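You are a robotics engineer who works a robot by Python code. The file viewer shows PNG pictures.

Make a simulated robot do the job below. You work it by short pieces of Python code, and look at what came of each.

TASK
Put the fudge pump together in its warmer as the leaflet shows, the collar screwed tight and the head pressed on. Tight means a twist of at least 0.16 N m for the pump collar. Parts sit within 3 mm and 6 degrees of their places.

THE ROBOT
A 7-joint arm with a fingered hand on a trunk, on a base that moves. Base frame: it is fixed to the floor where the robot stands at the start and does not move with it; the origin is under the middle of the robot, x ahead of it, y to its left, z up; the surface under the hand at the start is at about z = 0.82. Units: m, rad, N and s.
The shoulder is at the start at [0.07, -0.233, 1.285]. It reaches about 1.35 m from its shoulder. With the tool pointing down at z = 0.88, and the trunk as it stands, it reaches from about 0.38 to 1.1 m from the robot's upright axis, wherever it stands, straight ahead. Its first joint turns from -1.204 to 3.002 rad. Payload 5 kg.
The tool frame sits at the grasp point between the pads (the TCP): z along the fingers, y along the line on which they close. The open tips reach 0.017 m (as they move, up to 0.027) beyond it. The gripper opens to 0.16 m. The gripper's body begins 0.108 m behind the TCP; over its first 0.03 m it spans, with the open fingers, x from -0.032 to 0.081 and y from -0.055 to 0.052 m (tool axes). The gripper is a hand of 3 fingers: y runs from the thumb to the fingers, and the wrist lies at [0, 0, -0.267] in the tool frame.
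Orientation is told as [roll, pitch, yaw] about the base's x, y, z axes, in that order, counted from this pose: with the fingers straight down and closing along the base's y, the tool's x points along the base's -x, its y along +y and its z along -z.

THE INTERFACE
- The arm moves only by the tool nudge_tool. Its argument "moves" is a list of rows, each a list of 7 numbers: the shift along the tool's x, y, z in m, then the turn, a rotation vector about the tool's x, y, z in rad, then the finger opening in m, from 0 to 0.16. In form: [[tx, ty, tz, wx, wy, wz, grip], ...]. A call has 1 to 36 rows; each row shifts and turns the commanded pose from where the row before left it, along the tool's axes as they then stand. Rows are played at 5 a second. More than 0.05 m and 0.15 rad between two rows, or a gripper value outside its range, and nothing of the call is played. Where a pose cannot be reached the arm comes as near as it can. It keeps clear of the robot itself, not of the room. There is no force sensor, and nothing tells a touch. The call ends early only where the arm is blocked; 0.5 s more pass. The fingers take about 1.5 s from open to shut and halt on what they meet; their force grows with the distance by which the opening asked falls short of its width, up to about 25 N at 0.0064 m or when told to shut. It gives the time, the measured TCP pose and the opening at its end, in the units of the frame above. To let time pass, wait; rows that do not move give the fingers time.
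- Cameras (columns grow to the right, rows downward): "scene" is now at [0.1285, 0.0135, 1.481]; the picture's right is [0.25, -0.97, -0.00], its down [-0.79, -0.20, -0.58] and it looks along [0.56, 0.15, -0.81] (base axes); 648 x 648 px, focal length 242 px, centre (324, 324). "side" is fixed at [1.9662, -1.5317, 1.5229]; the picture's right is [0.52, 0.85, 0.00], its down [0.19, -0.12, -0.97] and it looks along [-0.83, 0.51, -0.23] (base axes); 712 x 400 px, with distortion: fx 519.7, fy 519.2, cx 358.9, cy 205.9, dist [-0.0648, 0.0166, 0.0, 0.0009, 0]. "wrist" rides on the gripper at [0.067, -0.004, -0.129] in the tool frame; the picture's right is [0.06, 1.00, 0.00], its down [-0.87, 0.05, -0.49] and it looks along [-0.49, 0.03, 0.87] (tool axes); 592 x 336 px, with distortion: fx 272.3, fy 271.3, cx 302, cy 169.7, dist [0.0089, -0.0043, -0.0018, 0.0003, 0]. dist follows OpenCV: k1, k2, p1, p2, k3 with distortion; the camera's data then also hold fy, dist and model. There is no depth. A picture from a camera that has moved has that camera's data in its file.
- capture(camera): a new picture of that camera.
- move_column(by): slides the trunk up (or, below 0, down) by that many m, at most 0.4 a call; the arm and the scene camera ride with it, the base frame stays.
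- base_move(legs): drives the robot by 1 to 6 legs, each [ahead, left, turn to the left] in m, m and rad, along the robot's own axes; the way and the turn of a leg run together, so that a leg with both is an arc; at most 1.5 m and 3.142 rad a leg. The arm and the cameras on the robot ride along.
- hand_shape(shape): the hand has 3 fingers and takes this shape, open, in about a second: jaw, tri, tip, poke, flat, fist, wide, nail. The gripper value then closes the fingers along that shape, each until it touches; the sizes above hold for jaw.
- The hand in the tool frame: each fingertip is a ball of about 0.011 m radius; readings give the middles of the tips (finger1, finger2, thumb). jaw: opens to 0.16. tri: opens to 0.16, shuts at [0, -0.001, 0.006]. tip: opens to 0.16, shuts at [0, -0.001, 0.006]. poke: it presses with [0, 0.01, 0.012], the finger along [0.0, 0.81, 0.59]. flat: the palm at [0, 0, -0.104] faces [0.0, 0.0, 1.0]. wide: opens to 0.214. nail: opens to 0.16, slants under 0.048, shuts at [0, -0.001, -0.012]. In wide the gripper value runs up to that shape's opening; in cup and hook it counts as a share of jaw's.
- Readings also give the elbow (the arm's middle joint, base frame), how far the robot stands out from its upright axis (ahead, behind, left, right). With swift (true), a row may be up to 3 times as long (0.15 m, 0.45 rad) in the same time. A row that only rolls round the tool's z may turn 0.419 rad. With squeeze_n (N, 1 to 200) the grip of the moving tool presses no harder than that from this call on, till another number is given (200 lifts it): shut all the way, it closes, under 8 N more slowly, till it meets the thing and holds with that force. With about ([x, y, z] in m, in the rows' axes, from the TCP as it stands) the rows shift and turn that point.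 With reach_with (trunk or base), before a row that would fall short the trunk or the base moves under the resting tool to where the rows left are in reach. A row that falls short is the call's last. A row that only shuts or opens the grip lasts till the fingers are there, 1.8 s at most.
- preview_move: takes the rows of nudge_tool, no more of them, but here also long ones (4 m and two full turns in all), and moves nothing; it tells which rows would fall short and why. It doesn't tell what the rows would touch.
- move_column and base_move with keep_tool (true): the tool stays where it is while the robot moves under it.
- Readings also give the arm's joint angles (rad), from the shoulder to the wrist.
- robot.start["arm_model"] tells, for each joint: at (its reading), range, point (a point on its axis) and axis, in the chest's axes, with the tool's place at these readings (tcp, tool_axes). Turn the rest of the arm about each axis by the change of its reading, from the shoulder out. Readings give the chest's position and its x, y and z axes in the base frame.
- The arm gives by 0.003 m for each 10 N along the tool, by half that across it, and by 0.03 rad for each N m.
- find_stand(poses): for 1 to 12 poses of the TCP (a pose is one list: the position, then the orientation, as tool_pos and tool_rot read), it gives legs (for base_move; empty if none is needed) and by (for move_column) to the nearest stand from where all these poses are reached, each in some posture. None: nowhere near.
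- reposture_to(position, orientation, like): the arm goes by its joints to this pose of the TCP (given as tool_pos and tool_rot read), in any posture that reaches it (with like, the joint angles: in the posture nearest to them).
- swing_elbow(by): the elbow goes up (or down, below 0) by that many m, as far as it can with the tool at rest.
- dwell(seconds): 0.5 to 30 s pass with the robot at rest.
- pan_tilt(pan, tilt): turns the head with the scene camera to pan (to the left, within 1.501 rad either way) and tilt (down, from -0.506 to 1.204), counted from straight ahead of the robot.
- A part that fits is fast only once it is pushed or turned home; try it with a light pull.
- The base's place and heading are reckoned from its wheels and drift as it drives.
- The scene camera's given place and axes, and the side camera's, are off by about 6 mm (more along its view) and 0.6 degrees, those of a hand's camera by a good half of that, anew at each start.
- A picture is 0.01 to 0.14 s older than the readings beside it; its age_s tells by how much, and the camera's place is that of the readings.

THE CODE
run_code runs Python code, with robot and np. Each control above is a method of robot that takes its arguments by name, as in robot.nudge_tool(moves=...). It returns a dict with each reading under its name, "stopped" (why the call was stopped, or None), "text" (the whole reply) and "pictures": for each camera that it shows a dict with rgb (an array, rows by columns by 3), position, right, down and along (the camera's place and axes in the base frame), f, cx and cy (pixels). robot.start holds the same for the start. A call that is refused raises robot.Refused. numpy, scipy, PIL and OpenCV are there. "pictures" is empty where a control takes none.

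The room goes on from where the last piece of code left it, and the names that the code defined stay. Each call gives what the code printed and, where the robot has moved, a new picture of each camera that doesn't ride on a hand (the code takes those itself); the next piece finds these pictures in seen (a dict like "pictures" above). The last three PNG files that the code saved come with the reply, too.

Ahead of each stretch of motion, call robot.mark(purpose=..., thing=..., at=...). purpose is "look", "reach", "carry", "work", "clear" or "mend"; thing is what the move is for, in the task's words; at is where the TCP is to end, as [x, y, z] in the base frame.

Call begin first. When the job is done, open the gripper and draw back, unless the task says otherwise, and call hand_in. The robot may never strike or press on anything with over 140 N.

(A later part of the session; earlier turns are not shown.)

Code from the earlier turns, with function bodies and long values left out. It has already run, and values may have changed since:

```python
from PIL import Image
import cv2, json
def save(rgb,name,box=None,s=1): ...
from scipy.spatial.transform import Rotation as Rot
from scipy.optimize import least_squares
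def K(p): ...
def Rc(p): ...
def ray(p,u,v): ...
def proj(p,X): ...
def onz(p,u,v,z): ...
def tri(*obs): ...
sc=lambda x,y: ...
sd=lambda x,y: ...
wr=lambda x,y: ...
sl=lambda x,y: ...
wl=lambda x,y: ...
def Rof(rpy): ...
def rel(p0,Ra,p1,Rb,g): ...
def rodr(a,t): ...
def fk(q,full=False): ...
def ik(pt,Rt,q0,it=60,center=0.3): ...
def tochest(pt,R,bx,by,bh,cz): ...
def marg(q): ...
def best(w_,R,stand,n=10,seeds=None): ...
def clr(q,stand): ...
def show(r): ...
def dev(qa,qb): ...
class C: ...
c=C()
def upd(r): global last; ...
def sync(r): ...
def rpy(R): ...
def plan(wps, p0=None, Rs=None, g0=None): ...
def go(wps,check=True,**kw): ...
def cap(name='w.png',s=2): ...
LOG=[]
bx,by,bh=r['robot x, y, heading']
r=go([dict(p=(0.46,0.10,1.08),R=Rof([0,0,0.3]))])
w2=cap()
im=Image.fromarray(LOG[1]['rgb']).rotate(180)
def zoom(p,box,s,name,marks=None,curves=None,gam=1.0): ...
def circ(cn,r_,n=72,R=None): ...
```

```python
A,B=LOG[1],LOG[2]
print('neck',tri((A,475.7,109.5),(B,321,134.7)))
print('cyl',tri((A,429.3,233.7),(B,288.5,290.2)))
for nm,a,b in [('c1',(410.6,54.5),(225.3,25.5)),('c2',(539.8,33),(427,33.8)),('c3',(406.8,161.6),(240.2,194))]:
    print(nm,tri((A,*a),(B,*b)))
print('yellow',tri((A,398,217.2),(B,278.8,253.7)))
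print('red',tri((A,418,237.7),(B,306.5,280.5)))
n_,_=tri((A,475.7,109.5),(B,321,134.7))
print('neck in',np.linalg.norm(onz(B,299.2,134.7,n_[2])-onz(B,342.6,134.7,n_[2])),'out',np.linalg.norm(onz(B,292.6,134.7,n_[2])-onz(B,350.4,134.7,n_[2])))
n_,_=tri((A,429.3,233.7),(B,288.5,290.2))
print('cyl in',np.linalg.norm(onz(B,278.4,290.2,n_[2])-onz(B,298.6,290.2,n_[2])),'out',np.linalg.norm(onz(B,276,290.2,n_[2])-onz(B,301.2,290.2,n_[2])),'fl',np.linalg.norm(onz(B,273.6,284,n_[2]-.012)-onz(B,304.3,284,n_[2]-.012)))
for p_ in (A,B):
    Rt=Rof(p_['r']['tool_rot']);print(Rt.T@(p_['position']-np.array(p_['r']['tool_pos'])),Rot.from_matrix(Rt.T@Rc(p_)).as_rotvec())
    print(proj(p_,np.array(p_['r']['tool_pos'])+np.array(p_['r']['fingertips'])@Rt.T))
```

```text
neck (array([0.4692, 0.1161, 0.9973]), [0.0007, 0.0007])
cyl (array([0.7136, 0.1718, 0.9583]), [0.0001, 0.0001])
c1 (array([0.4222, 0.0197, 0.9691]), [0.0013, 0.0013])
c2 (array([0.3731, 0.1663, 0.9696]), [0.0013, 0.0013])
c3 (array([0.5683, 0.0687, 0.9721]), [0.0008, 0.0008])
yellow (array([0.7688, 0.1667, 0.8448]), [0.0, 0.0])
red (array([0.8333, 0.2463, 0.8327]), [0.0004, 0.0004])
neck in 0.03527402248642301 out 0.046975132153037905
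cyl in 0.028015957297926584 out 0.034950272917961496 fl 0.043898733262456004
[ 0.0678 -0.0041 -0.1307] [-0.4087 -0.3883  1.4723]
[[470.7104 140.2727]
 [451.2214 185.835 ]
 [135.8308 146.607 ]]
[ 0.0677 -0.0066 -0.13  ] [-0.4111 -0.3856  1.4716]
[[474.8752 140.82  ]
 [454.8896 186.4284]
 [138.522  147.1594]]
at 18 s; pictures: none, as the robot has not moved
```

```python
robot.mark(purpose='reach',thing='pump cylinder',at=[0.7136,0.1718,0.95])
r=go([dict(p=(0.66,0.17,1.07),R=Rof([0,0,-0.7]),g=0.08),dict(p=(0.7136,0.1718,1.02),R=Rof([0,0,-0.9]),g=0.07,n=3)])
w3=cap()
def camrel(p_):
    Rt=Rof(p_['r']['tool_rot']);a=Rt.T@(p_['position']-np.array(p_['r']['tool_pos']))
    b=p_['cR'].T@(p_['position']-p_['cp'])
    print('vs meas',a,Rot.from_matrix(Rt.T@Rc(p_)).as_rotvec(),'vs cmd',b,Rot.from_matrix(p_['cR'].T@Rc(p_)).as_rotvec())
for p_ in LOG: camrel(p_)
print(last['fingertips'])
```

```text
t 20.9 cmd [0.7136 0.1718 1.02  ] [ 0.   0.  -0.9] meas [0.7159, 0.1713, 1.0181] [-0.001, 0.002, -0.9] w 0.069 q [-0.302, 2.065, -0.01, 1.763, -1.14, 0.389, 1.641] chest [-0.1054, 0.6202, 1.2865]
cap 3
vs meas [ 0.0679 -0.0044 -0.1309] [-0.4095 -0.388   1.4738] vs cmd [ 0.0712 -0.0037 -0.133 ] [-0.4119 -0.3843  1.475 ]
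vs meas [ 0.0678 -0.0041 -0.1307] [-0.4087 -0.3883  1.4723] vs cmd [ 0.0678 -0.0041 -0.1307] [-0.4087 -0.3883  1.4723]
vs meas [ 0.0677 -0.0066 -0.13  ] [-0.4111 -0.3856  1.4716] vs cmd [ 0.0688 -0.0073 -0.1243] [-0.41   -0.3898  1.4725]
vs meas [ 0.067  -0.0059 -0.1306] [-0.4104 -0.3874  1.476 ] vs cmd [ 0.0649 -0.0043 -0.1288] [-0.4081 -0.3866  1.476 ]
[[0.0147, 0.045, 0.006], [-0.0143, 0.045, 0.0062], [-0.0002, -0.0465, 0.0049]]
at 21 s; pictures: scene, side, w.png
```

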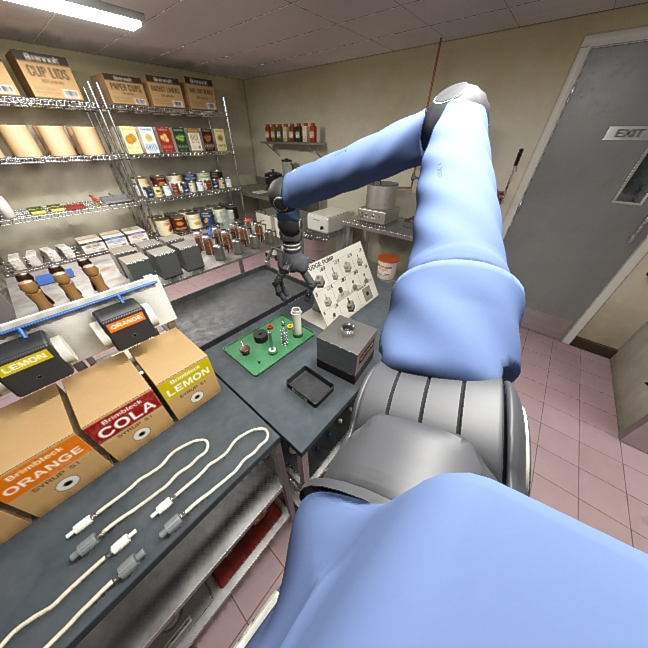

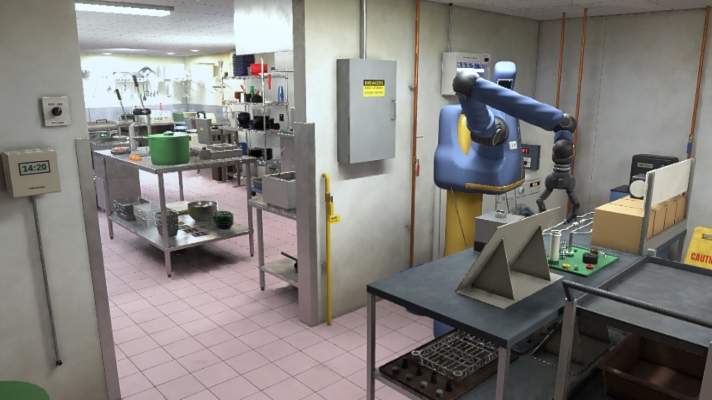

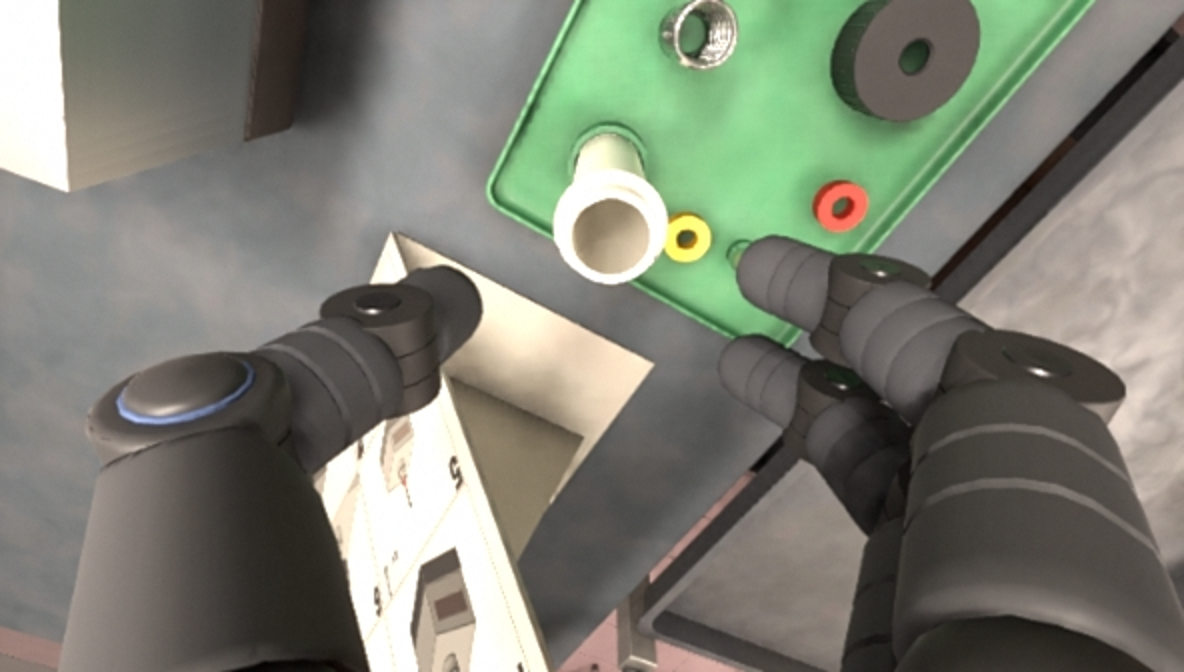

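```python
# nominal mount: mean over the readings
mt=np.array([0.0673,-0.005,-0.1302]);mR=Rot.from_rotvec([-0.4099,-0.3873,1.4734]).as_matrix()
def toolcam(p,t=None,R=None):
    t=mt if t is None else t;R=mR if R is None else R
    q=dict(p);q['position']=t;q['right'],q['down'],q['along']=R.T;return q
def sph(p,cn,r_,n=48):
    o=np.array(p['position']);d=np.array(cn)-o;L=np.linalg.norm(d);d/=L
    a=np.cross(d,[0.3,0.2,1]);a/=np.linalg.norm(a);b=np.cross(d,a)
    t=np.linspace(0,2*np.pi,n,endpoint=False)
    return proj(p,o+d*(L-r_*r_/L)+(np.outer(np.cos(t),a)+np.outer(np.sin(t),b))*r_*np.sqrt(1-r_*r_/L/L))
tc=toolcam(w3)
zoom(w3,(180,105,420,215),6,'a.png',curves=[sph(tc,f,0.011) for f in w3['r']['fingertips']],gam=0.7)
zoom(w3,(265,0,445,150),7,'b.png',gam=1.6)
```

```text
at 21 s; pictures: a.png, b.png
```

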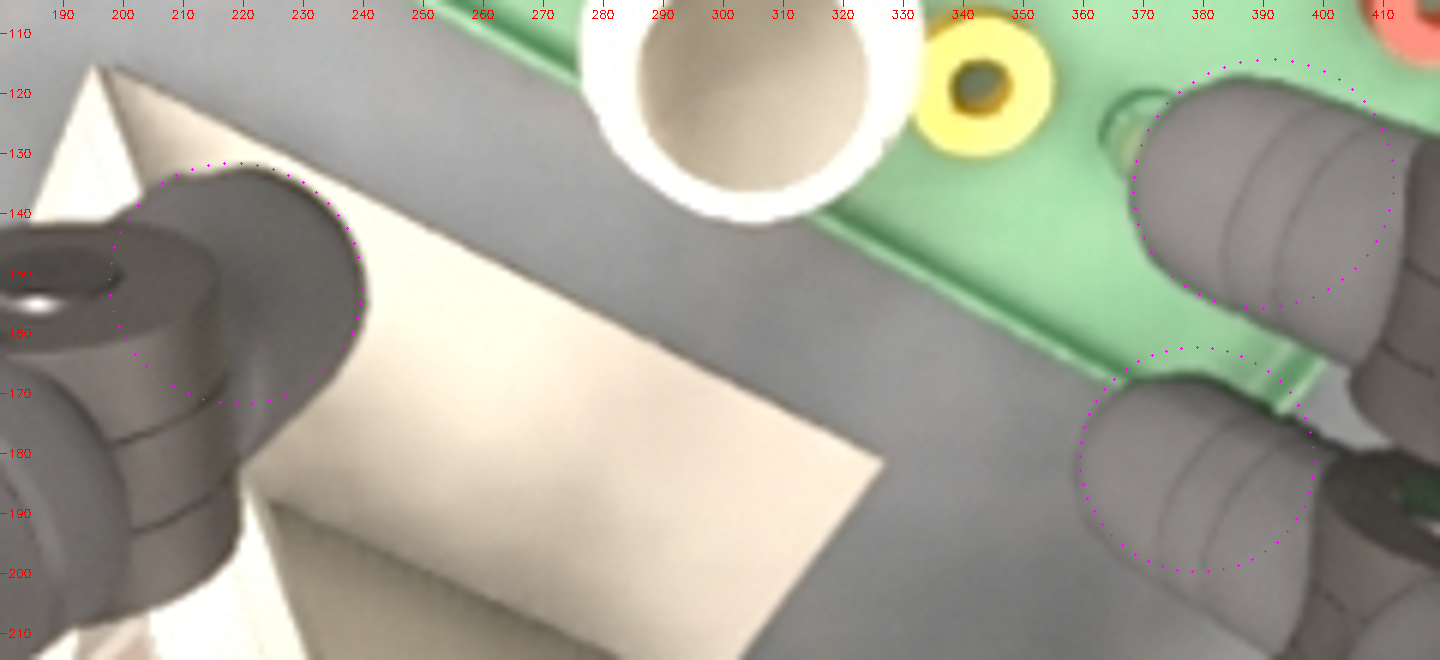

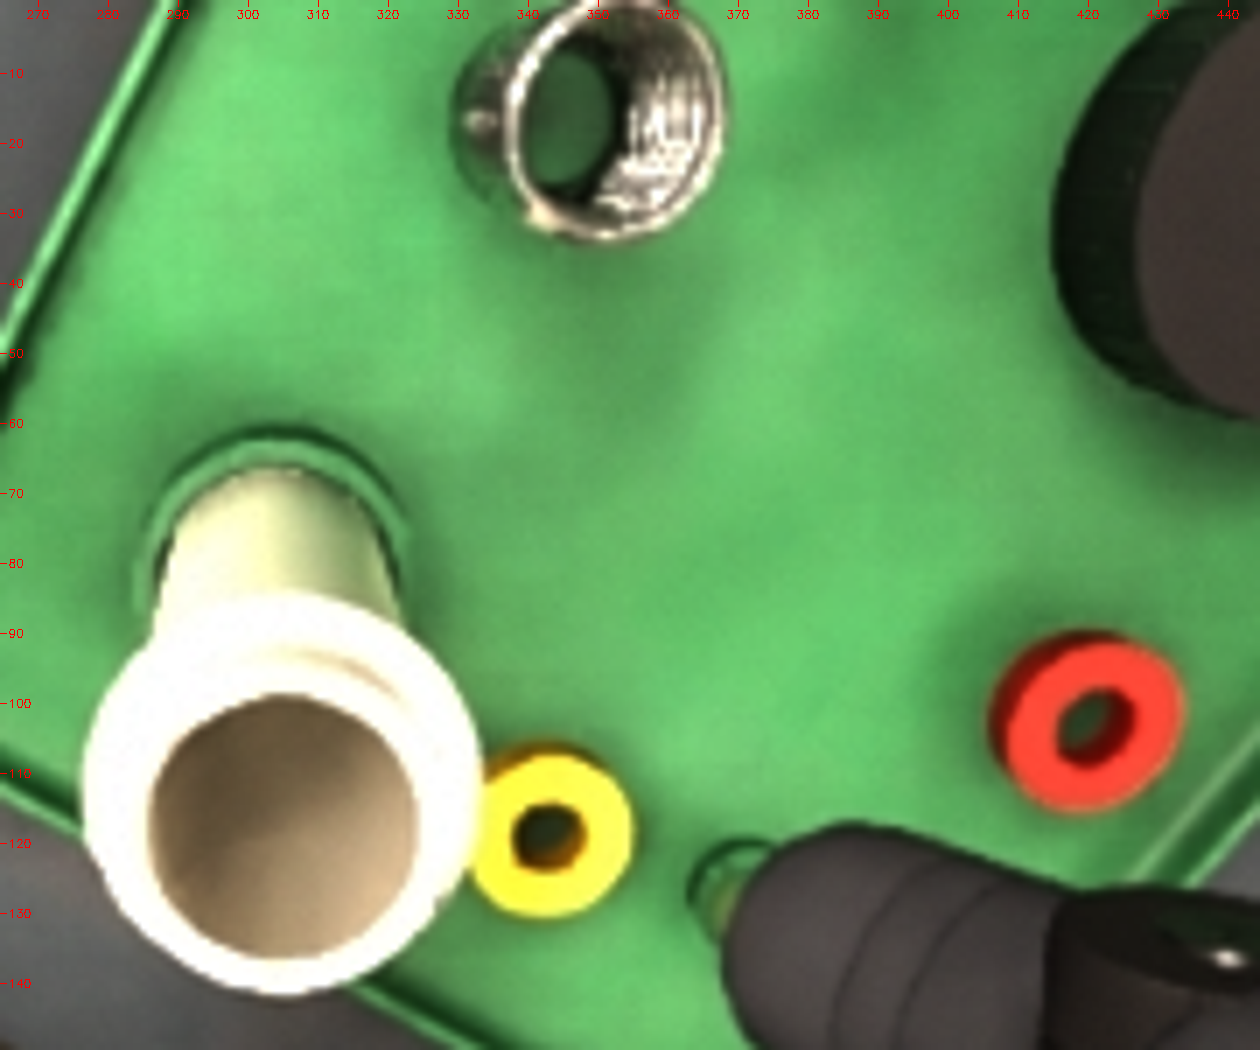

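```python
from scipy.ndimage import map_coordinates, gaussian_filter
def chan(p,ch):
    a=np.asarray(p['rgb']).astype(float)
    if ch=='gray': return a.mean(2)
    if ch=='rg': return a[...,0]-a[...,1]
    if ch=='yb': return a[...,0]-a[...,2]
    if ch=='gr': return a[...,1]-(a[...,0]+a[...,2])/2
    return a[...,'rgb'.index(ch)]
def edges(p,uv,sign,ch='gray',rad=2.5,minc=4,closed=True,sel=None):
    # uv: closed curve; sign=+1: brighter outside
    g=gaussian_filter(chan(p,ch),0.5);uv=np.asarray(uv)
    t=np.roll(uv,-1,0)-np.roll(uv,1,0);n=np.c_[t[:,1],-t[:,0]];n/=np.linalg.norm(n,axis=1)[:,None]
    n*=np.sign(((uv-uv.mean(0))*n).sum(1))[:,None]
    s=np.arange(-rad-.5,rad+.51,0.1);out=[]
    for i,(q,m) in enumerate(zip(uv,n)):
        if sel is not None and not sel(q): continue
        P=q+s[:,None]*m
        if P.min()<1 or P[:,0].max()>g.shape[1]-2 or P[:,1].max()>g.shape[0]-2: continue
        v=map_coordinates(g,[P[:,1],P[:,0]],order=3,mode='nearest',prefilter=False)
        d=(v[10:]-v[:-10]);d=np.abs(d) if sign==0 else d*sign
        k=d.argmax()
        if d[k]>minc and 0<k<len(d)-1: out.append(q+s[k+5]*m)
    return np.array(out)
def ell(u,v,a,b=None,n=60):
    t=np.linspace(0,2*np.pi,n,endpoint=False);return np.c_[u+a*np.cos(t),v+(b or a)*np.sin(t)]
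def rays(p,uv):
    x=cv2.undistortPoints(np.asarray(uv,float).reshape(-1,1,2),K(p),np.array(p.get('dist',np.zeros(5)),float))[:,0]
    return np.c_[x,np.ones(len(x))]
def fitcirc(p,E,z=None,r_=None,x0=None):
    D=rays(p,E)@Rc(p).T;o=np.array(p['position'])
    def un(x):
        if z is not None and r_ is not None: return x[0],x[1],z,r_
        return (x[0],x[1],z,x[2]) if z is not None else (x[0],x[1],x[2],r_)
    def f(x):
        a,b,zz,rr=un(x);X=o+D*((zz-o[2])/D[:,2])[:,None];return (np.hypot(X[:,0]-a,X[:,1]-b)-rr)*1000
    zz=z if z is not None else x0[2]
    X=o+D*((zz-o[2])/D[:,2])[:,None];m=X.mean(0) if x0 is None else np.array(x0)
    xi=[m[0],m[1]]+([] if (z is not None and r_ is not None) else [np.linalg.norm(X-m,axis=1).mean() if z is not None else zz])
    s=least_squares(f,xi,loss='soft_l1',f_scale=0.2,x_scale=0.001)
    return np.array(un(s.x)),float(np.std(s.fun))
def refit(p,E0,sign,ch,z,rad=2,sel=None,minc=4):
    E=E0
    cc,_=fitcirc(p,E,z=z)
    for k in range(2):
        E=edges(p,proj(p,circ(cc[:3],cc[3])),sign,ch,rad,minc,sel=sel);cc,sd_=fitcirc(p,E,z=z)
    print(cc,round(sd_,2),len(E));return E,cc
OBS=[]  # (view,name,edges)
def addc(i,name,u,v,a,sign,ch,z,rad=2,sel=None,b=None):
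    p=LOG[i];cn=onz(p,u,v,z)
    E0=proj(p,circ(cn,a))
    print(i,name,end=' ');E,cc=refit(p,E0,sign,ch,z,rad,sel)
    global OBS
    OBS=[o for o in OBS if not(o[0]==i and o[1]==name)]+[(i,name,E)];return E
E1=[addc(1,'neck',475.7,109.5,0.0178,1,'gray',0.997,sel=lambda q:q[1]<119),addc(1,'cyl',429.3,233.7,0.014,1,'gray',0.958),addc(1,'yel',398,217.2,0.013,-1,'r',0.841)]
E2=[addc(2,'neck',321,134.7,0.0178,1,'gray',0.997),addc(2,'cyl',288.5,290.2,0.014,1,'gray',0.958),addc(2,'collar',346,283,0.03,0,'gray',0.862),addc(2,'red',306.5,280.5,0.013,-1,'r',0.841,sel=lambda q:q[0]>305)]
E3=[addc(3,'cyl',305.1,117.7,0.014,1,'gray',0.958),addc(3,'yel',343.2,118.8,0.013,-1,'r',0.841,sel=lambda q:q[0]>335),addc(3,'red',421,103,0.013,-1,'r',0.841),addc(3,'collar',457.5,28.5,0.03,0,'gray',0.862)]
zoom(LOG[1],(375,70,510,250),5,'a.png',curves=E1)
zoom(LOG[2],(250,95,445,310),5,'b.png',curves=E2)
zoom(LOG[3],(265,0,500,150),5,'c.png',curves=E3)
print(proj(w3,[(0.5683,0.0687,0.9721),(0.519,0.215,0.971)]))
```

```text
1 neck [0.4695 0.1157 0.997  0.0182] 0.69 53
1 cyl [0.7129 0.1733 0.958  0.013 ] 0.29 72
1 yel [0.7725 0.1695 0.841  0.0143] 0.53 72
2 neck [0.4709 0.1166 0.997  0.0178] 0.23 70
2 cyl [0.715  0.1725 0.958  0.0137] 0.3 72
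2 collar [0.783  0.3061 0.862  0.0302] 1.84 67
2 red [0.8264 0.2411 0.841  0.0148] 0.29 37
3 cyl [0.7141 0.1734 0.958  0.014 ] 0.11 72
3 yel [0.775  0.1737 0.841  0.0141] 0.12 53
3 red [0.828  0.2456 0.841  0.0141] 0.18 72
3 collar [0.7838 0.3091 0.862  0.0281] 0.45 52
[[  28.4079   96.2031]
 [  16.31   -254.7564]]
at 21 s; pictures: a.png, b.png, c.png
```

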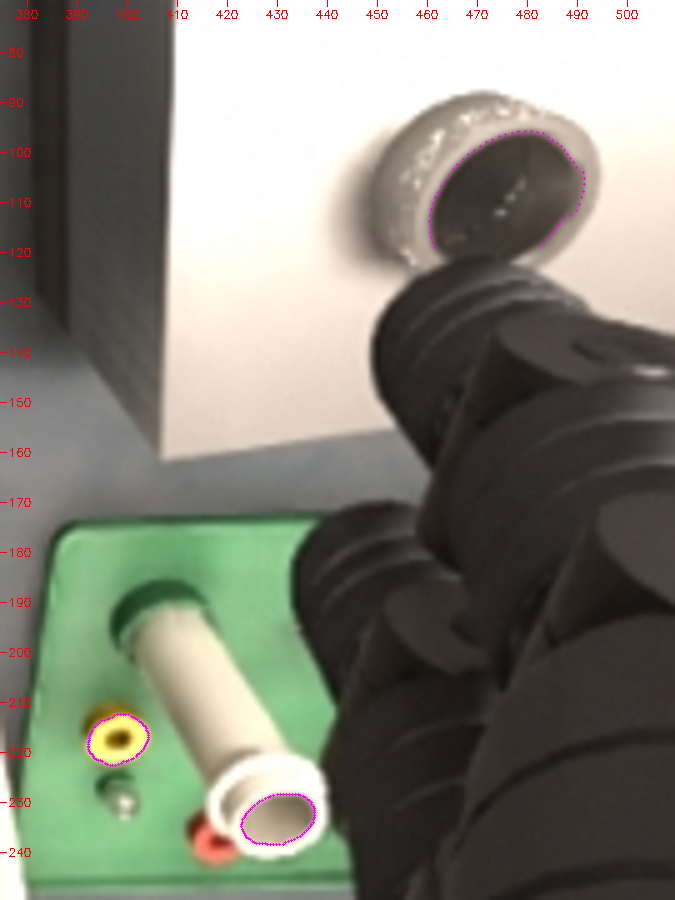

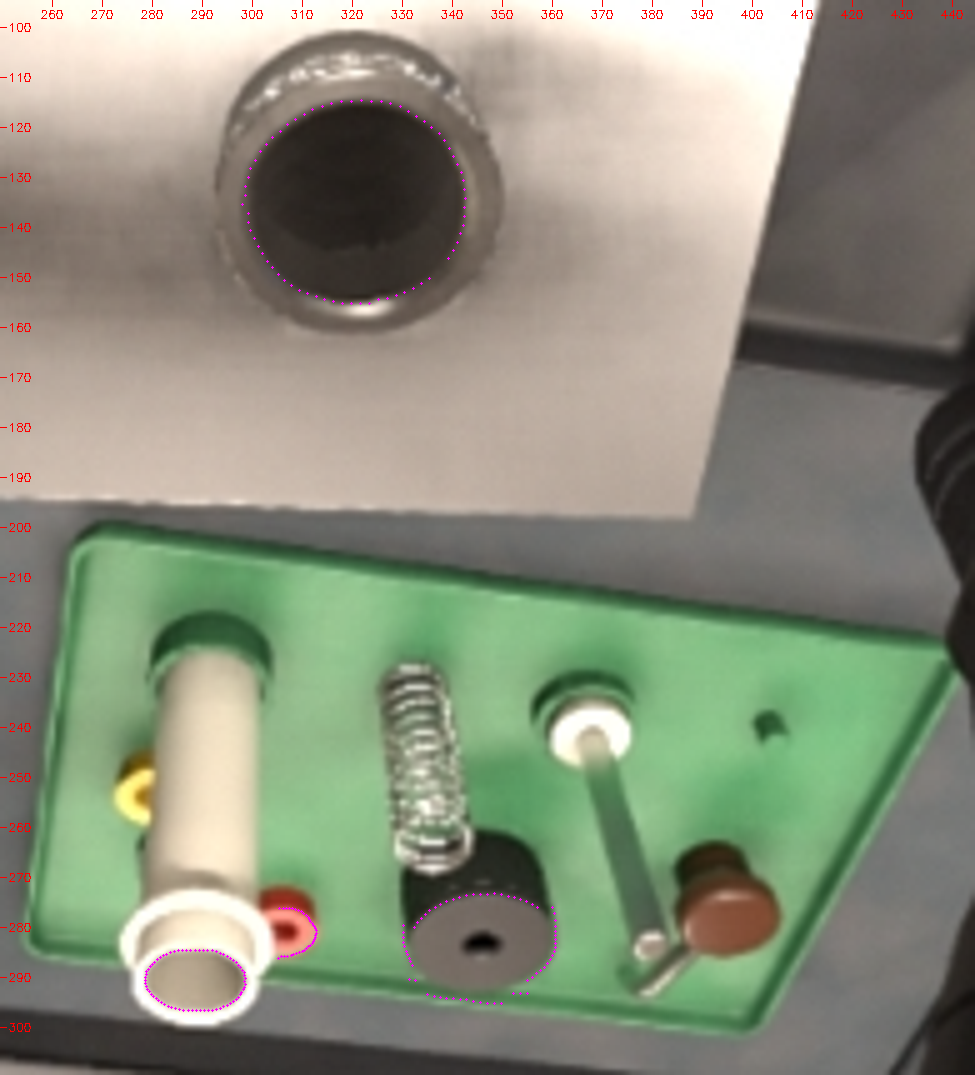

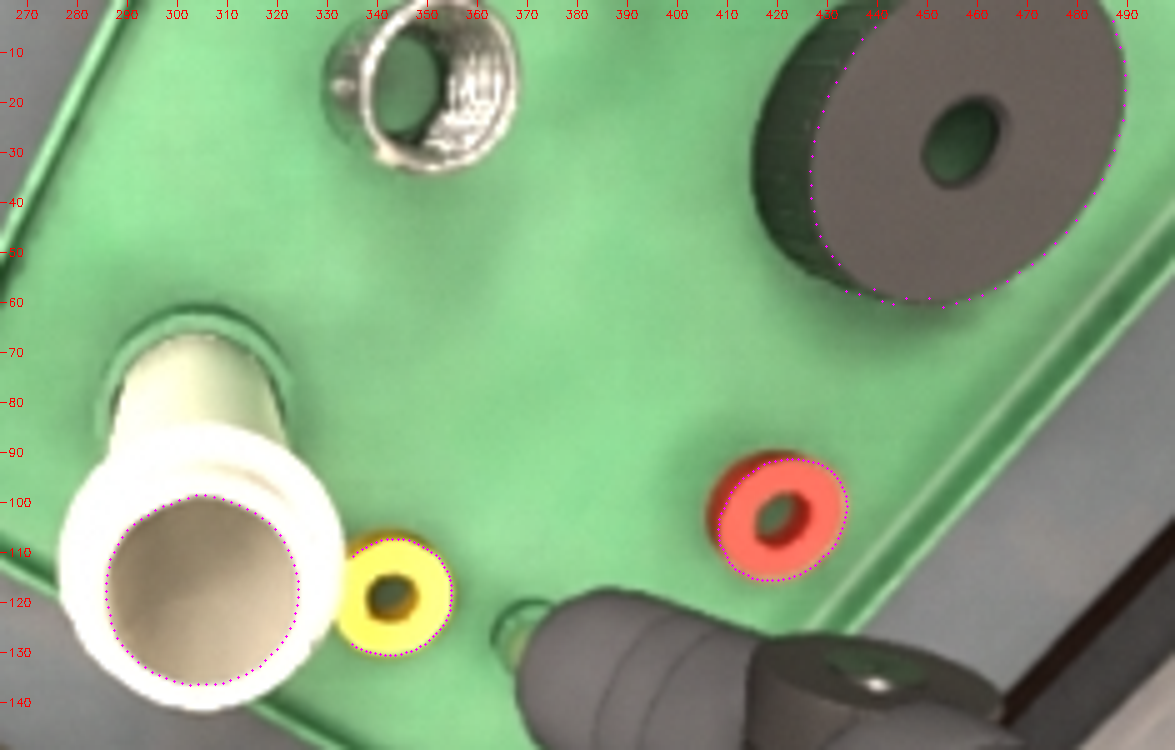

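```python
PTS=[(1,'c1',(410.6,54.5)),(2,'c1',(225.3,25.5)),(1,'c2',(539.8,33)),(2,'c2',(427,33.8)),(1,'c3',(406.8,161.6)),(2,'c3',(240.2,194)),(3,'c3',(34.3,95.2))]
def refine_corner(i,uv):
    g=cv2.cvtColor(np.asarray(LOG[i]['rgb']).astype(np.uint8),cv2.COLOR_RGB2GRAY)
    q=cv2.cornerSubPix(g,np.array([[uv]],np.float32),(4,4),(-1,-1),(3,40,0.01))[0,0];return tuple(q.astype(float))
print([(i,n,uv,np.round(refine_corner(i,uv),1)) for i,n,uv in PTS])
CI={'neck':[0.47,0.116,0.997,0.0178],'cyl':[0.714,0.173,0.958,0.014],'yel':[0.775,0.172,0.841,0.014],'red':[0.828,0.245,0.841,0.014],'collar':[0.784,0.309,0.862,0.028]}
PI={'c1':[0.4222,0.0197,0.9691],'c2':[0.3731,0.1663,0.9696],'c3':[0.5683,0.0687,0.9721]}
OBS=[o for o in OBS if not(o[0]==2 and o[1]=='collar')]
PTS+=[(2,'collar',(346,283))]
def toolpose(p):
    # mean of the two readings
    Ra=Rof(p['r']['tool_rot']);pa=np.array(p['r']['tool_pos'])
    Rb=Rc(p)@mR.T;pb=np.array(p['position'])-Rb@mt
    return (pa+pb)/2,Rot.from_matrix(np.array([Ra,Rb])).mean().as_matrix()
TIPS=[]
def ba(verbose=True,sp=0.0007,sr=0.002):
    views=sorted({o[0] for o in OBS}|{o[0] for o in PTS});cn=[k for k in CI if any(o[1]==k for o in OBS)];pn=list(PI)
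    TP={i:toolpose(LOG[i]) for i in views}
    D={(i,n):rays(LOG[i],E) for i,n,E in OBS};DP=[rays(LOG[i],[uv])[0] for i,n,uv in PTS]
    x0=np.r_[np.zeros(6+6*len(views)),np.ravel([CI[k] for k in cn]),np.ravel([PI[k] for k in pn]),[0.0105,0.011]]
    def un(x):
        t=mt+x[:3];R=Rot.from_rotvec(x[3:6]).as_matrix()@mR;V={};T={}
        for j,i in enumerate(views):
            d=x[6+6*j:12+6*j];Rt=Rot.from_rotvec(d[3:]).as_matrix()@TP[i][1];pt=TP[i][0]+d[:3];V[i]=(pt+Rt@t,Rt@R);T[i]=(pt,Rt)
        o=6+6*len(views);Cc={k:x[o+4*j:o+4*j+4] for j,k in enumerate(cn)};o+=4*len(cn)
        Pp={k:x[o+3*j:o+3*j+3] for j,k in enumerate(pn)}
        return t,R,V,T,Cc,Pp
    def f(x):
        t,R,V,T,Cc,Pp=un(x);res=[x[:3]/0.003,x[3:6]/0.006]
        for j in range(len(views)): d=x[6+6*j:12+6*j];res+=[d[:3]/sp,d[3:]/sr]
        for i,n,E in OBS:
            o,Rm=V[i];d=D[(i,n)]@Rm.T;cc=Cc[n];s=(cc[2]-o[2])/d[:,2];X=o+d*s[:,None]
            res.append((np.hypot(X[:,0]-cc[0],X[:,1]-cc[1])-cc[3])/np.abs(s)*272/0.3*np.sqrt(4/len(E)))
        for (i,n,uv),d in zip(PTS,DP):
            o,Rm=V[i];X=Pp[n] if n in Pp else Cc[n][:3];Y=(X-o)@Rm;res.append((Y[:2]/Y[2]-d[:2])*272/0.6)
        for (cen,dd,k) in TIPS:
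            d=dd@R.T;d=d/np.linalg.norm(d,axis=1)[:,None];res.append((np.linalg.norm(np.cross(cen-t,d),axis=1)-x[-2+k])/0.0006*np.sqrt(3/len(d)))
        res.append((x[-2:]-0.0108)/0.001)
        return np.concatenate(res)
    s=least_squares(f,x0,loss='soft_l1',x_scale=0.001)
    t,R,V,T,Cc,Pp=un(s.x)
    cov=np.linalg.pinv(s.jac.T@s.jac)
    if verbose:
        print('cost',s.cost,'mount',s.x[:6],'sd',np.sqrt(np.diag(cov))[:6],'tips',s.x[-2:])
        for j,i in enumerate(views): print(' view',i,s.x[6+6*j:12+6*j])
        for k in Cc: print(' ',k,Cc[k])
        for k in Pp: print(' ',k,Pp[k])
    global MT,MR,TV
    MT,MR,TV=t,R,T
    for k in Cc: CI[k]=list(Cc[k])
    for k in Pp: PI[k]=list(Pp[k])
ba()
def tipedges(i,k,sel,rad=4):
    p=LOG[i];f=np.array(p['r']['fingertips'][k]);E=edges(p,sph(toolcam(p),f,0.0108),1,'gray',rad,6,sel=sel)
    TIPS.append((f,rays(p,E),int(k==2)));return E
Et=[tipedges(3,0,lambda q:q[0]<383),tipedges(3,1,lambda q:q[0]<372 and q[1]>170),tipedges(3,2,lambda q:q[0]>218 and q[1]<166)]
Et2=[tipedges(2,0,lambda q:q[0]<468 and q[1]<150),tipedges(2,2,lambda q:q[0]>135 and q[1]<158)]
ba()
tc=toolcam(w3,MT,MR)
zoom(w3,(180,105,420,215),5,'a.png',curves=[sph(tc,f,0.0105) for f in w3['r']['fingertips']],marks=np.vstack(Et),gam=0.7)
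zoom(w2,(100,105,510,215),3,'b.png',curves=[sph(tc,f,0.0105) for f in w2['r']['fingertips']],marks=np.vstack(Et2),gam=0.7)
```

```text
[(1, 'c1', (410.6, 54.5), array([410.3,  55.1])), (2, 'c1', (225.3, 25.5), array([224.6,  25.3])), (1, 'c2', (539.8, 33), array([540.2,  32.6])), (2, 'c2', (427, 33.8), array([427.7,  33.8])), (1, 'c3', (406.8, 161.6), array([406.8, 161.5])), (2, 'c3', (240.2, 194), array([240.2, 194. ])), (3, 'c3', (34.3, 95.2), array([33.8, 95.7]))]
cost 22.745742728955072 mount [-0.0005  0.0013 -0.     -0.0026 -0.005   0.0028] sd [0.0018 0.0015 0.003  0.0031 0.0037 0.0041] tips [0.0108 0.0108]
 view 1 [ 0.0002 -0.0001 -0.0002 -0.0004  0.0001  0.0003]
 view 2 [-0.0002  0.0001  0.0004  0.0001 -0.0001 -0.0002]
 view 3 [ 0.     -0.     -0.0001 -0.     -0.0008 -0.0005]
  neck [0.4731 0.1201 0.9942 0.0183]
  cyl [0.716  0.1743 0.9604 0.0137]
  yel [0.7787 0.1733 0.8398 0.0143]
  red [0.8316 0.2453 0.8411 0.0142]
  collar [0.7882 0.3098 0.8595 0.0284]
  c1 [0.4242 0.0224 0.9676]
  c2 [0.3752 0.1703 0.9682]
  c3 [0.5723 0.0714 0.9701]
cost 25.521144714637856 mount [ 0.0011  0.0001  0.0008 -0.0038 -0.0045  0.0005] sd [0.0007 0.0009 0.0011 0.0029 0.0035 0.0031] tips [0.0109 0.0118]
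 view 1 [ 0.0004 -0.0001 -0.0003 -0.0007 -0.0001 -0.    ]
 view 2 [-0.0007  0.0005  0.0003  0.0004  0.0001  0.0004]
 view 3 [ 0.0002 -0.0003 -0.0001 -0.0001 -0.0006 -0.0002]
  neck [0.4712 0.1193 0.9933 0.0183]
  cyl [0.7147 0.1745 0.9588 0.0138]
  yel [0.7777 0.1737 0.8378 0.0143]
  red [0.8308 0.2463 0.8387 0.0143]
  collar [0.787  0.311  0.8573 0.0286]
  c1 [0.4226 0.0215 0.9666]
  c2 [0.3732 0.1692 0.9675]
  c3 [0.5707 0.071  0.9688]
at 21 s; pictures: a.png, b.png
```

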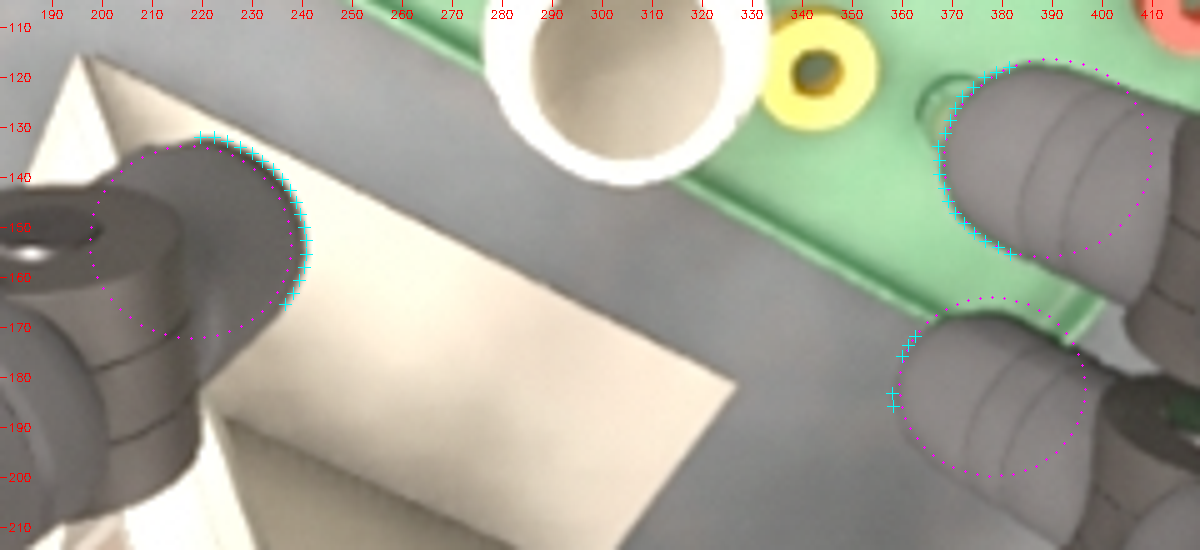

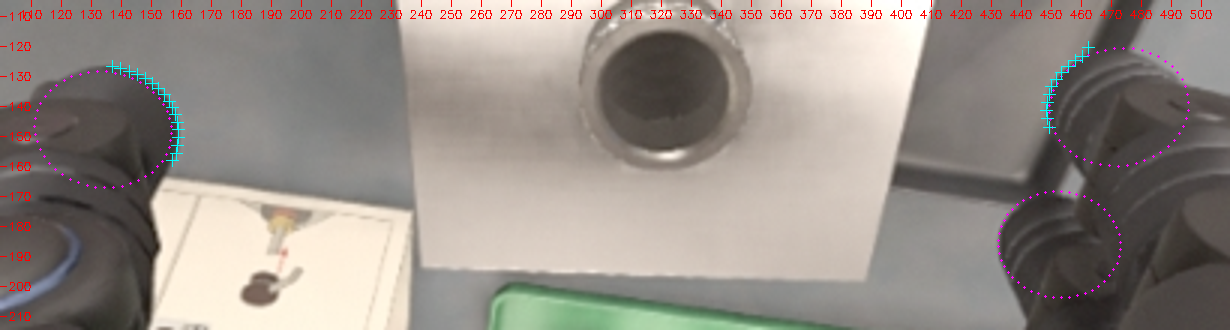

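```python
def cal(p,i=None):
    if isinstance(p,int): i=p;p=LOG[i]
    pt,Rt=TV[i] if (i is not None and i in TV) else toolpose(p)
    q=dict(p);q['position']=pt+Rt@MT;q['right'],q['down'],q['along']=(Rt@MR).T;q['tp']=pt;q['tR']=Rt;return q
cx,cy,cz,_=CI['cyl']
cv_=lambda p:[proj(p,circ((cx,cy,cz),0.0172,40)),proj(p,circ((cx,cy,cz-0.012),0.0212,40)),proj(p,circ((cx,cy,cz-0.015),0.0212,40)),proj(p,circ((cx,cy,0.84),0.0172,40))]
zoom(cal(2),(262,210,322,305),10,'a.png',curves=cv_(cal(2)),gam=2.5)
zoom(cal(3),(265,55,345,150),10,'b.png',curves=cv_(cal(3)),gam=2.5)
zoom(cal(2),(262,255,322,305),14,'c.png',gam=3)
print(cal(3)['tR'].T@(np.array([cx,cy,cz])-cal(3)['tp']),cal(3)['tp'],rpy(cal(3)['tR']))
```

```text
[0.0037 0.0015 0.0594] [0.7158 0.1705 1.0182] [-0.0002  0.0014 -0.9014]
at 21 s; pictures: a.png, b.png, c.png
```

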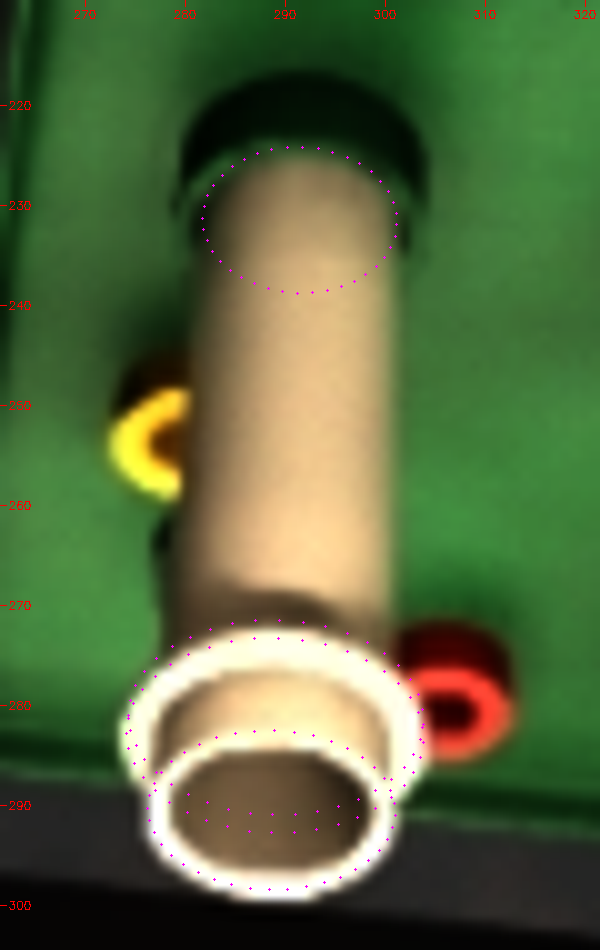

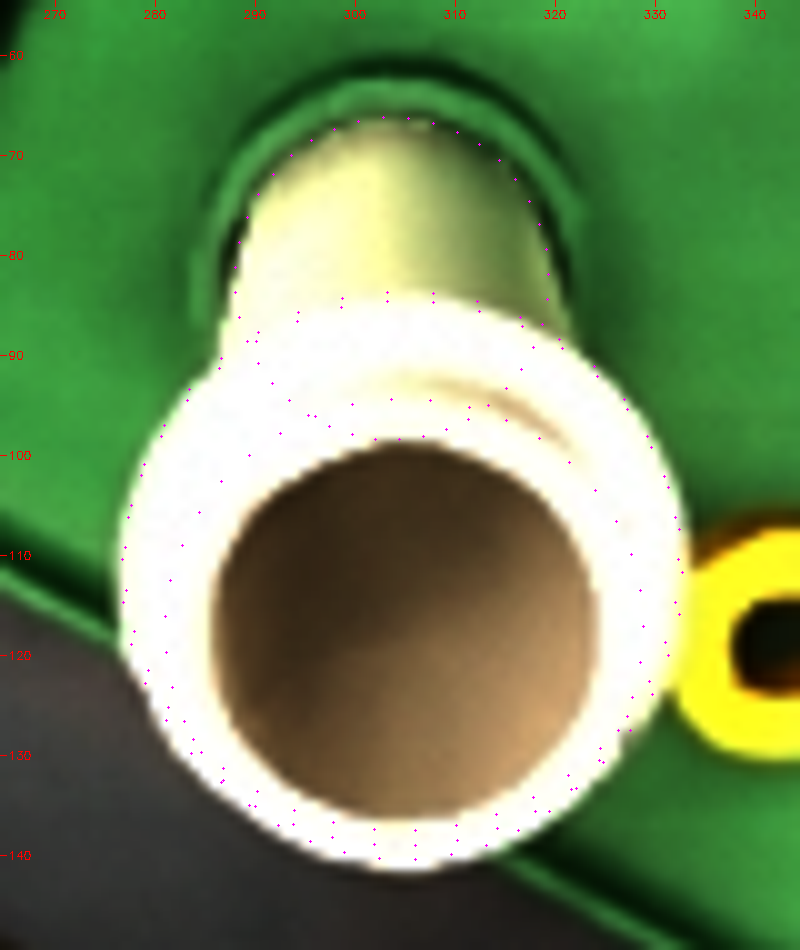

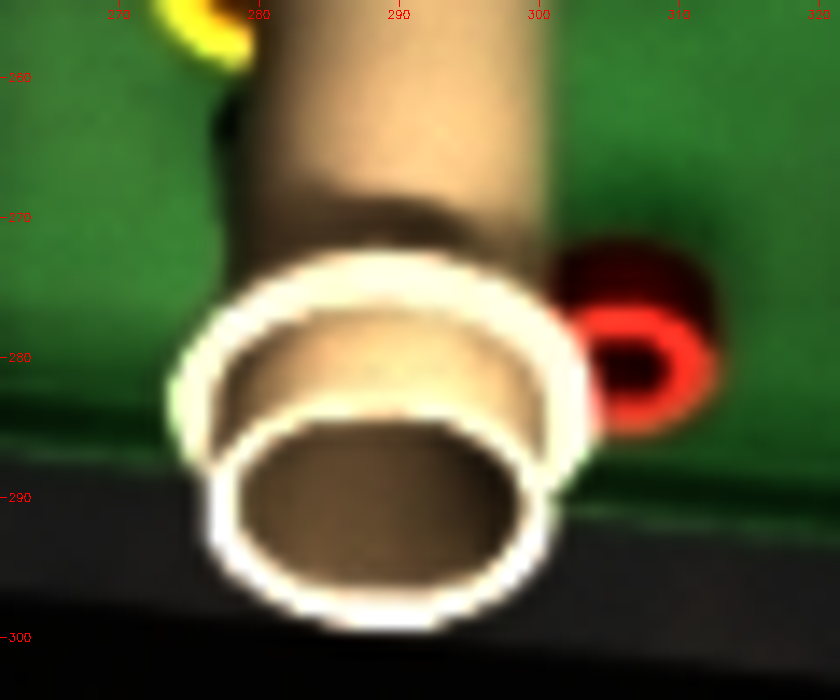

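```python
def trel(d,**k):
    return dict(p=c.p+c.R@np.array(d,float),**k)
r=go([trel((0.0037,-0.0003,0.0674),v=0.025,g=0.06)])
w4=cap()
def loc(i,guess_w,r_,sign,ch='gray',rad=4,sel=None,fixz=False):
    # circle of known radius -> centre in base and tool frames
    p=cal(i);cc=np.r_[guess_w,r_]
    for k in range(3):
        E=edges(p,proj(p,circ(cc[:3],cc[3])),sign,ch,rad if k==0 else 2,4,sel=sel)
        cc,sd_=fitcirc(p,E,r_=r_,x0=cc[:3]) if not fixz else fitcirc(p,E,z=guess_w[2],x0=cc[:3])
    print('base',cc,'tool',p['tR'].T@(cc[:3]-p['tp']),'sd',round(sd_,2),len(E))
    return E,cc
E,cc=loc(4,CI['cyl'][:3],0.014,1,rad=6)
zoom(w4,(200,80,420,250),5,'a.png',curves=[E])
print(last['fingertips'])
```

```text
t 22.1 cmd [0.7111 0.1745 0.9526] [ 0.   0.  -0.9] meas [0.7106, 0.1714, 0.9513] [-0.001, 0.0, -0.9] w 0.0595 q [-0.389, 2.023, -0.01, 1.777, -1.063, 0.314, 1.663] chest [-0.1064, 0.6201, 1.2859]
cap 4
base [0.7134 0.1754 0.9592 0.014 ] tool [ 0.0018  0.0049 -0.0081] sd 0.08 72
[[0.0148, 0.0403, 0.0068], [-0.0149, 0.0399, 0.0069], [-0.0005, -0.042, 0.0041]]
at 22 s; pictures: scene, side, w.png, a.png
```

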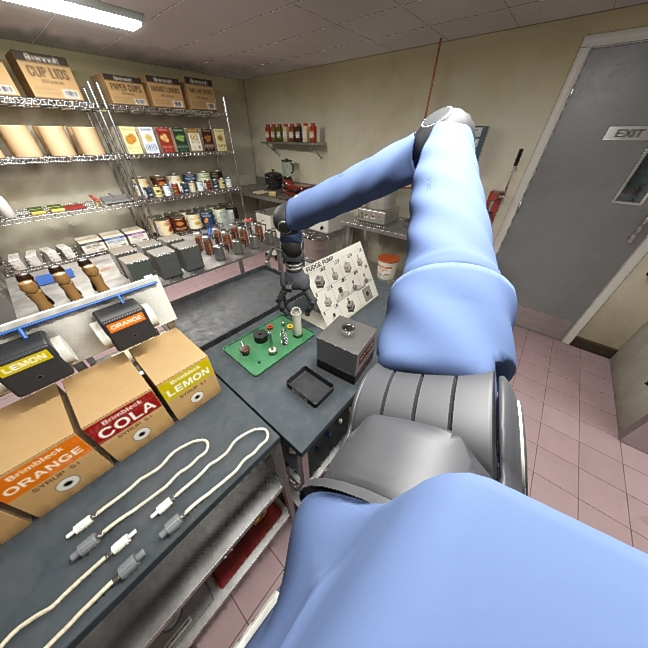

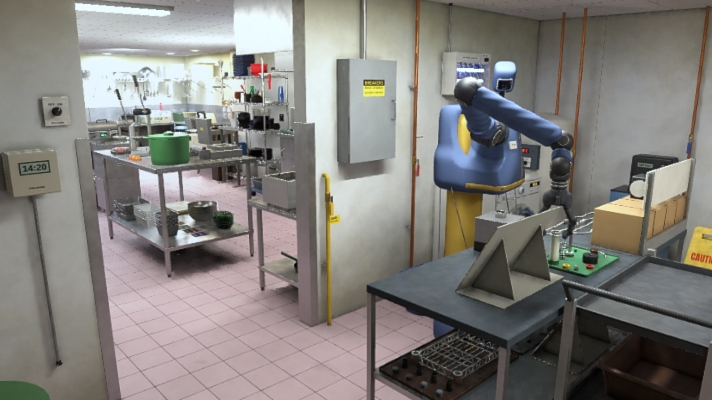

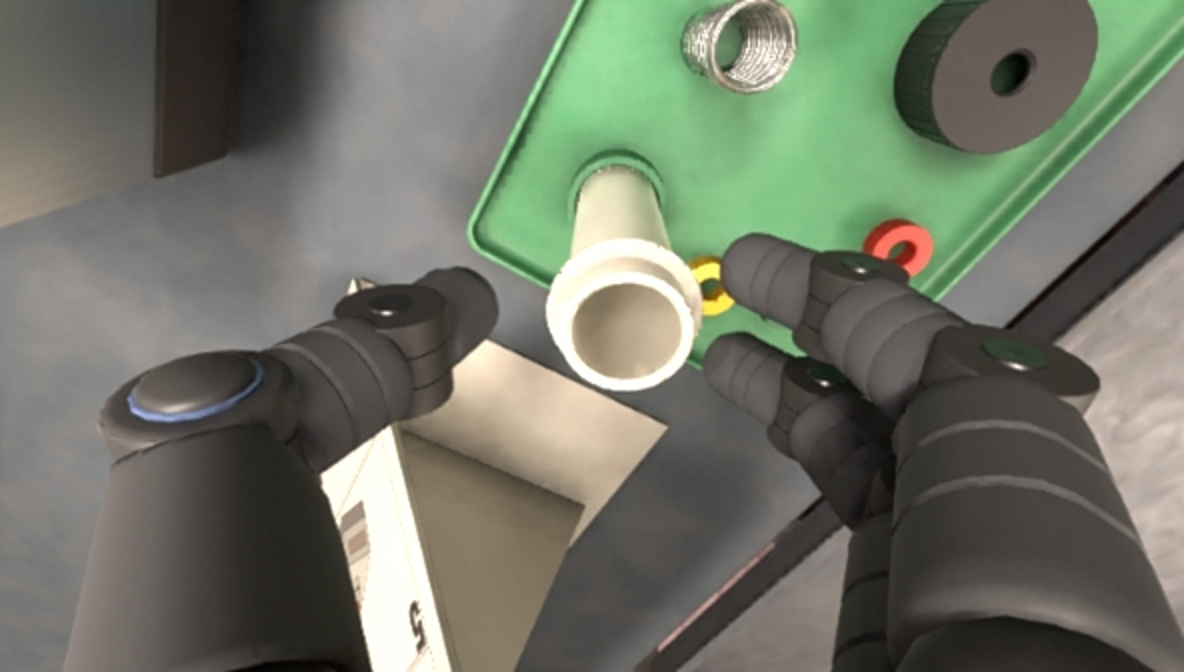

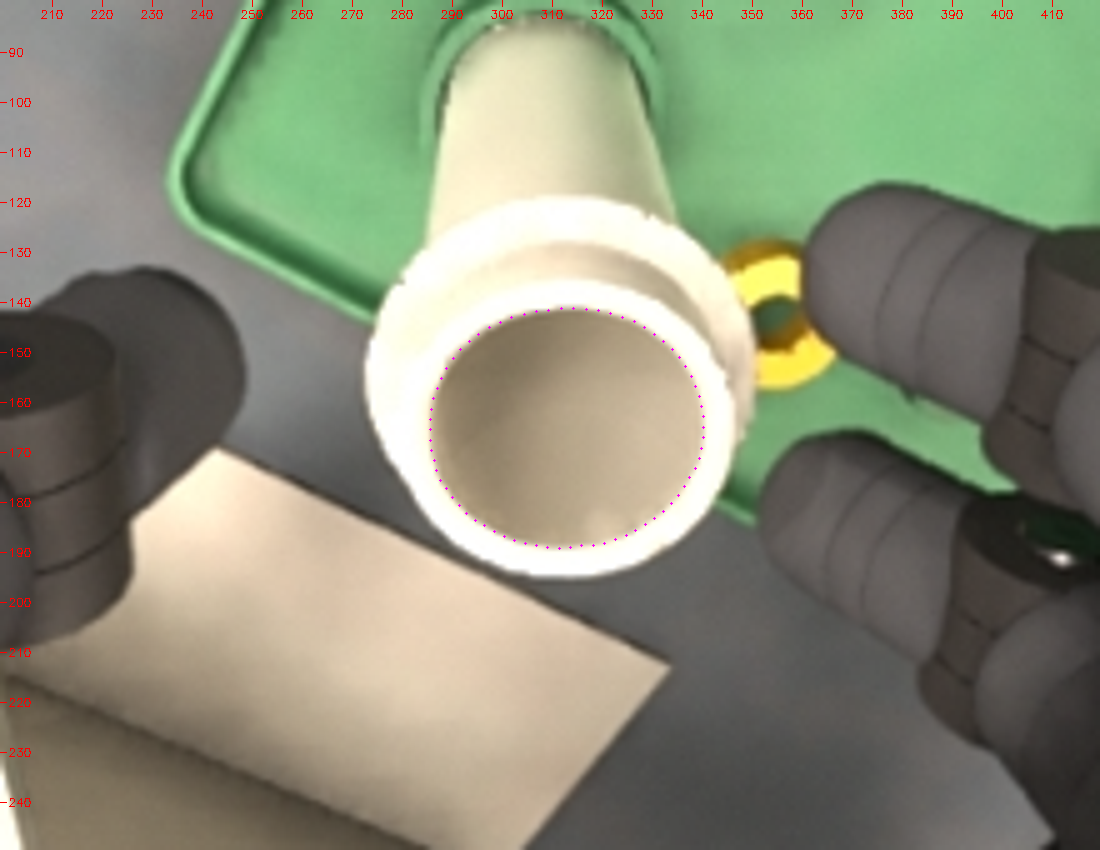

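```python
r=go([trel((0.0018,0.003,0),g=0.05,n=2)])
w5=cap()
E,cc=loc(5,CI['cyl'][:3],0.014,1,rad=6)
print(last['fingertips'])
```

```text
t 23.0 cmd [0.7123 0.1778 0.9526] [ 0.   0.  -0.9] meas [0.7141, 0.1752, 0.952] [-0.001, 0.0, -0.9] w 0.0451 q [-0.405, 2.028, 0.003, 1.773, -1.059, 0.316, 1.67] chest [-0.1063, 0.6201, 1.2859]
cap 5
base [0.7139 0.1753 0.9599 0.014 ] tool [ 0.0007  0.0004 -0.0084] sd 0.08 72
[[0.0144, 0.0309, 0.006], [-0.0154, 0.0313, 0.0058], [0.0002, -0.0318, 0.0039]]
at 23 s; pictures: scene, side, w.png
```

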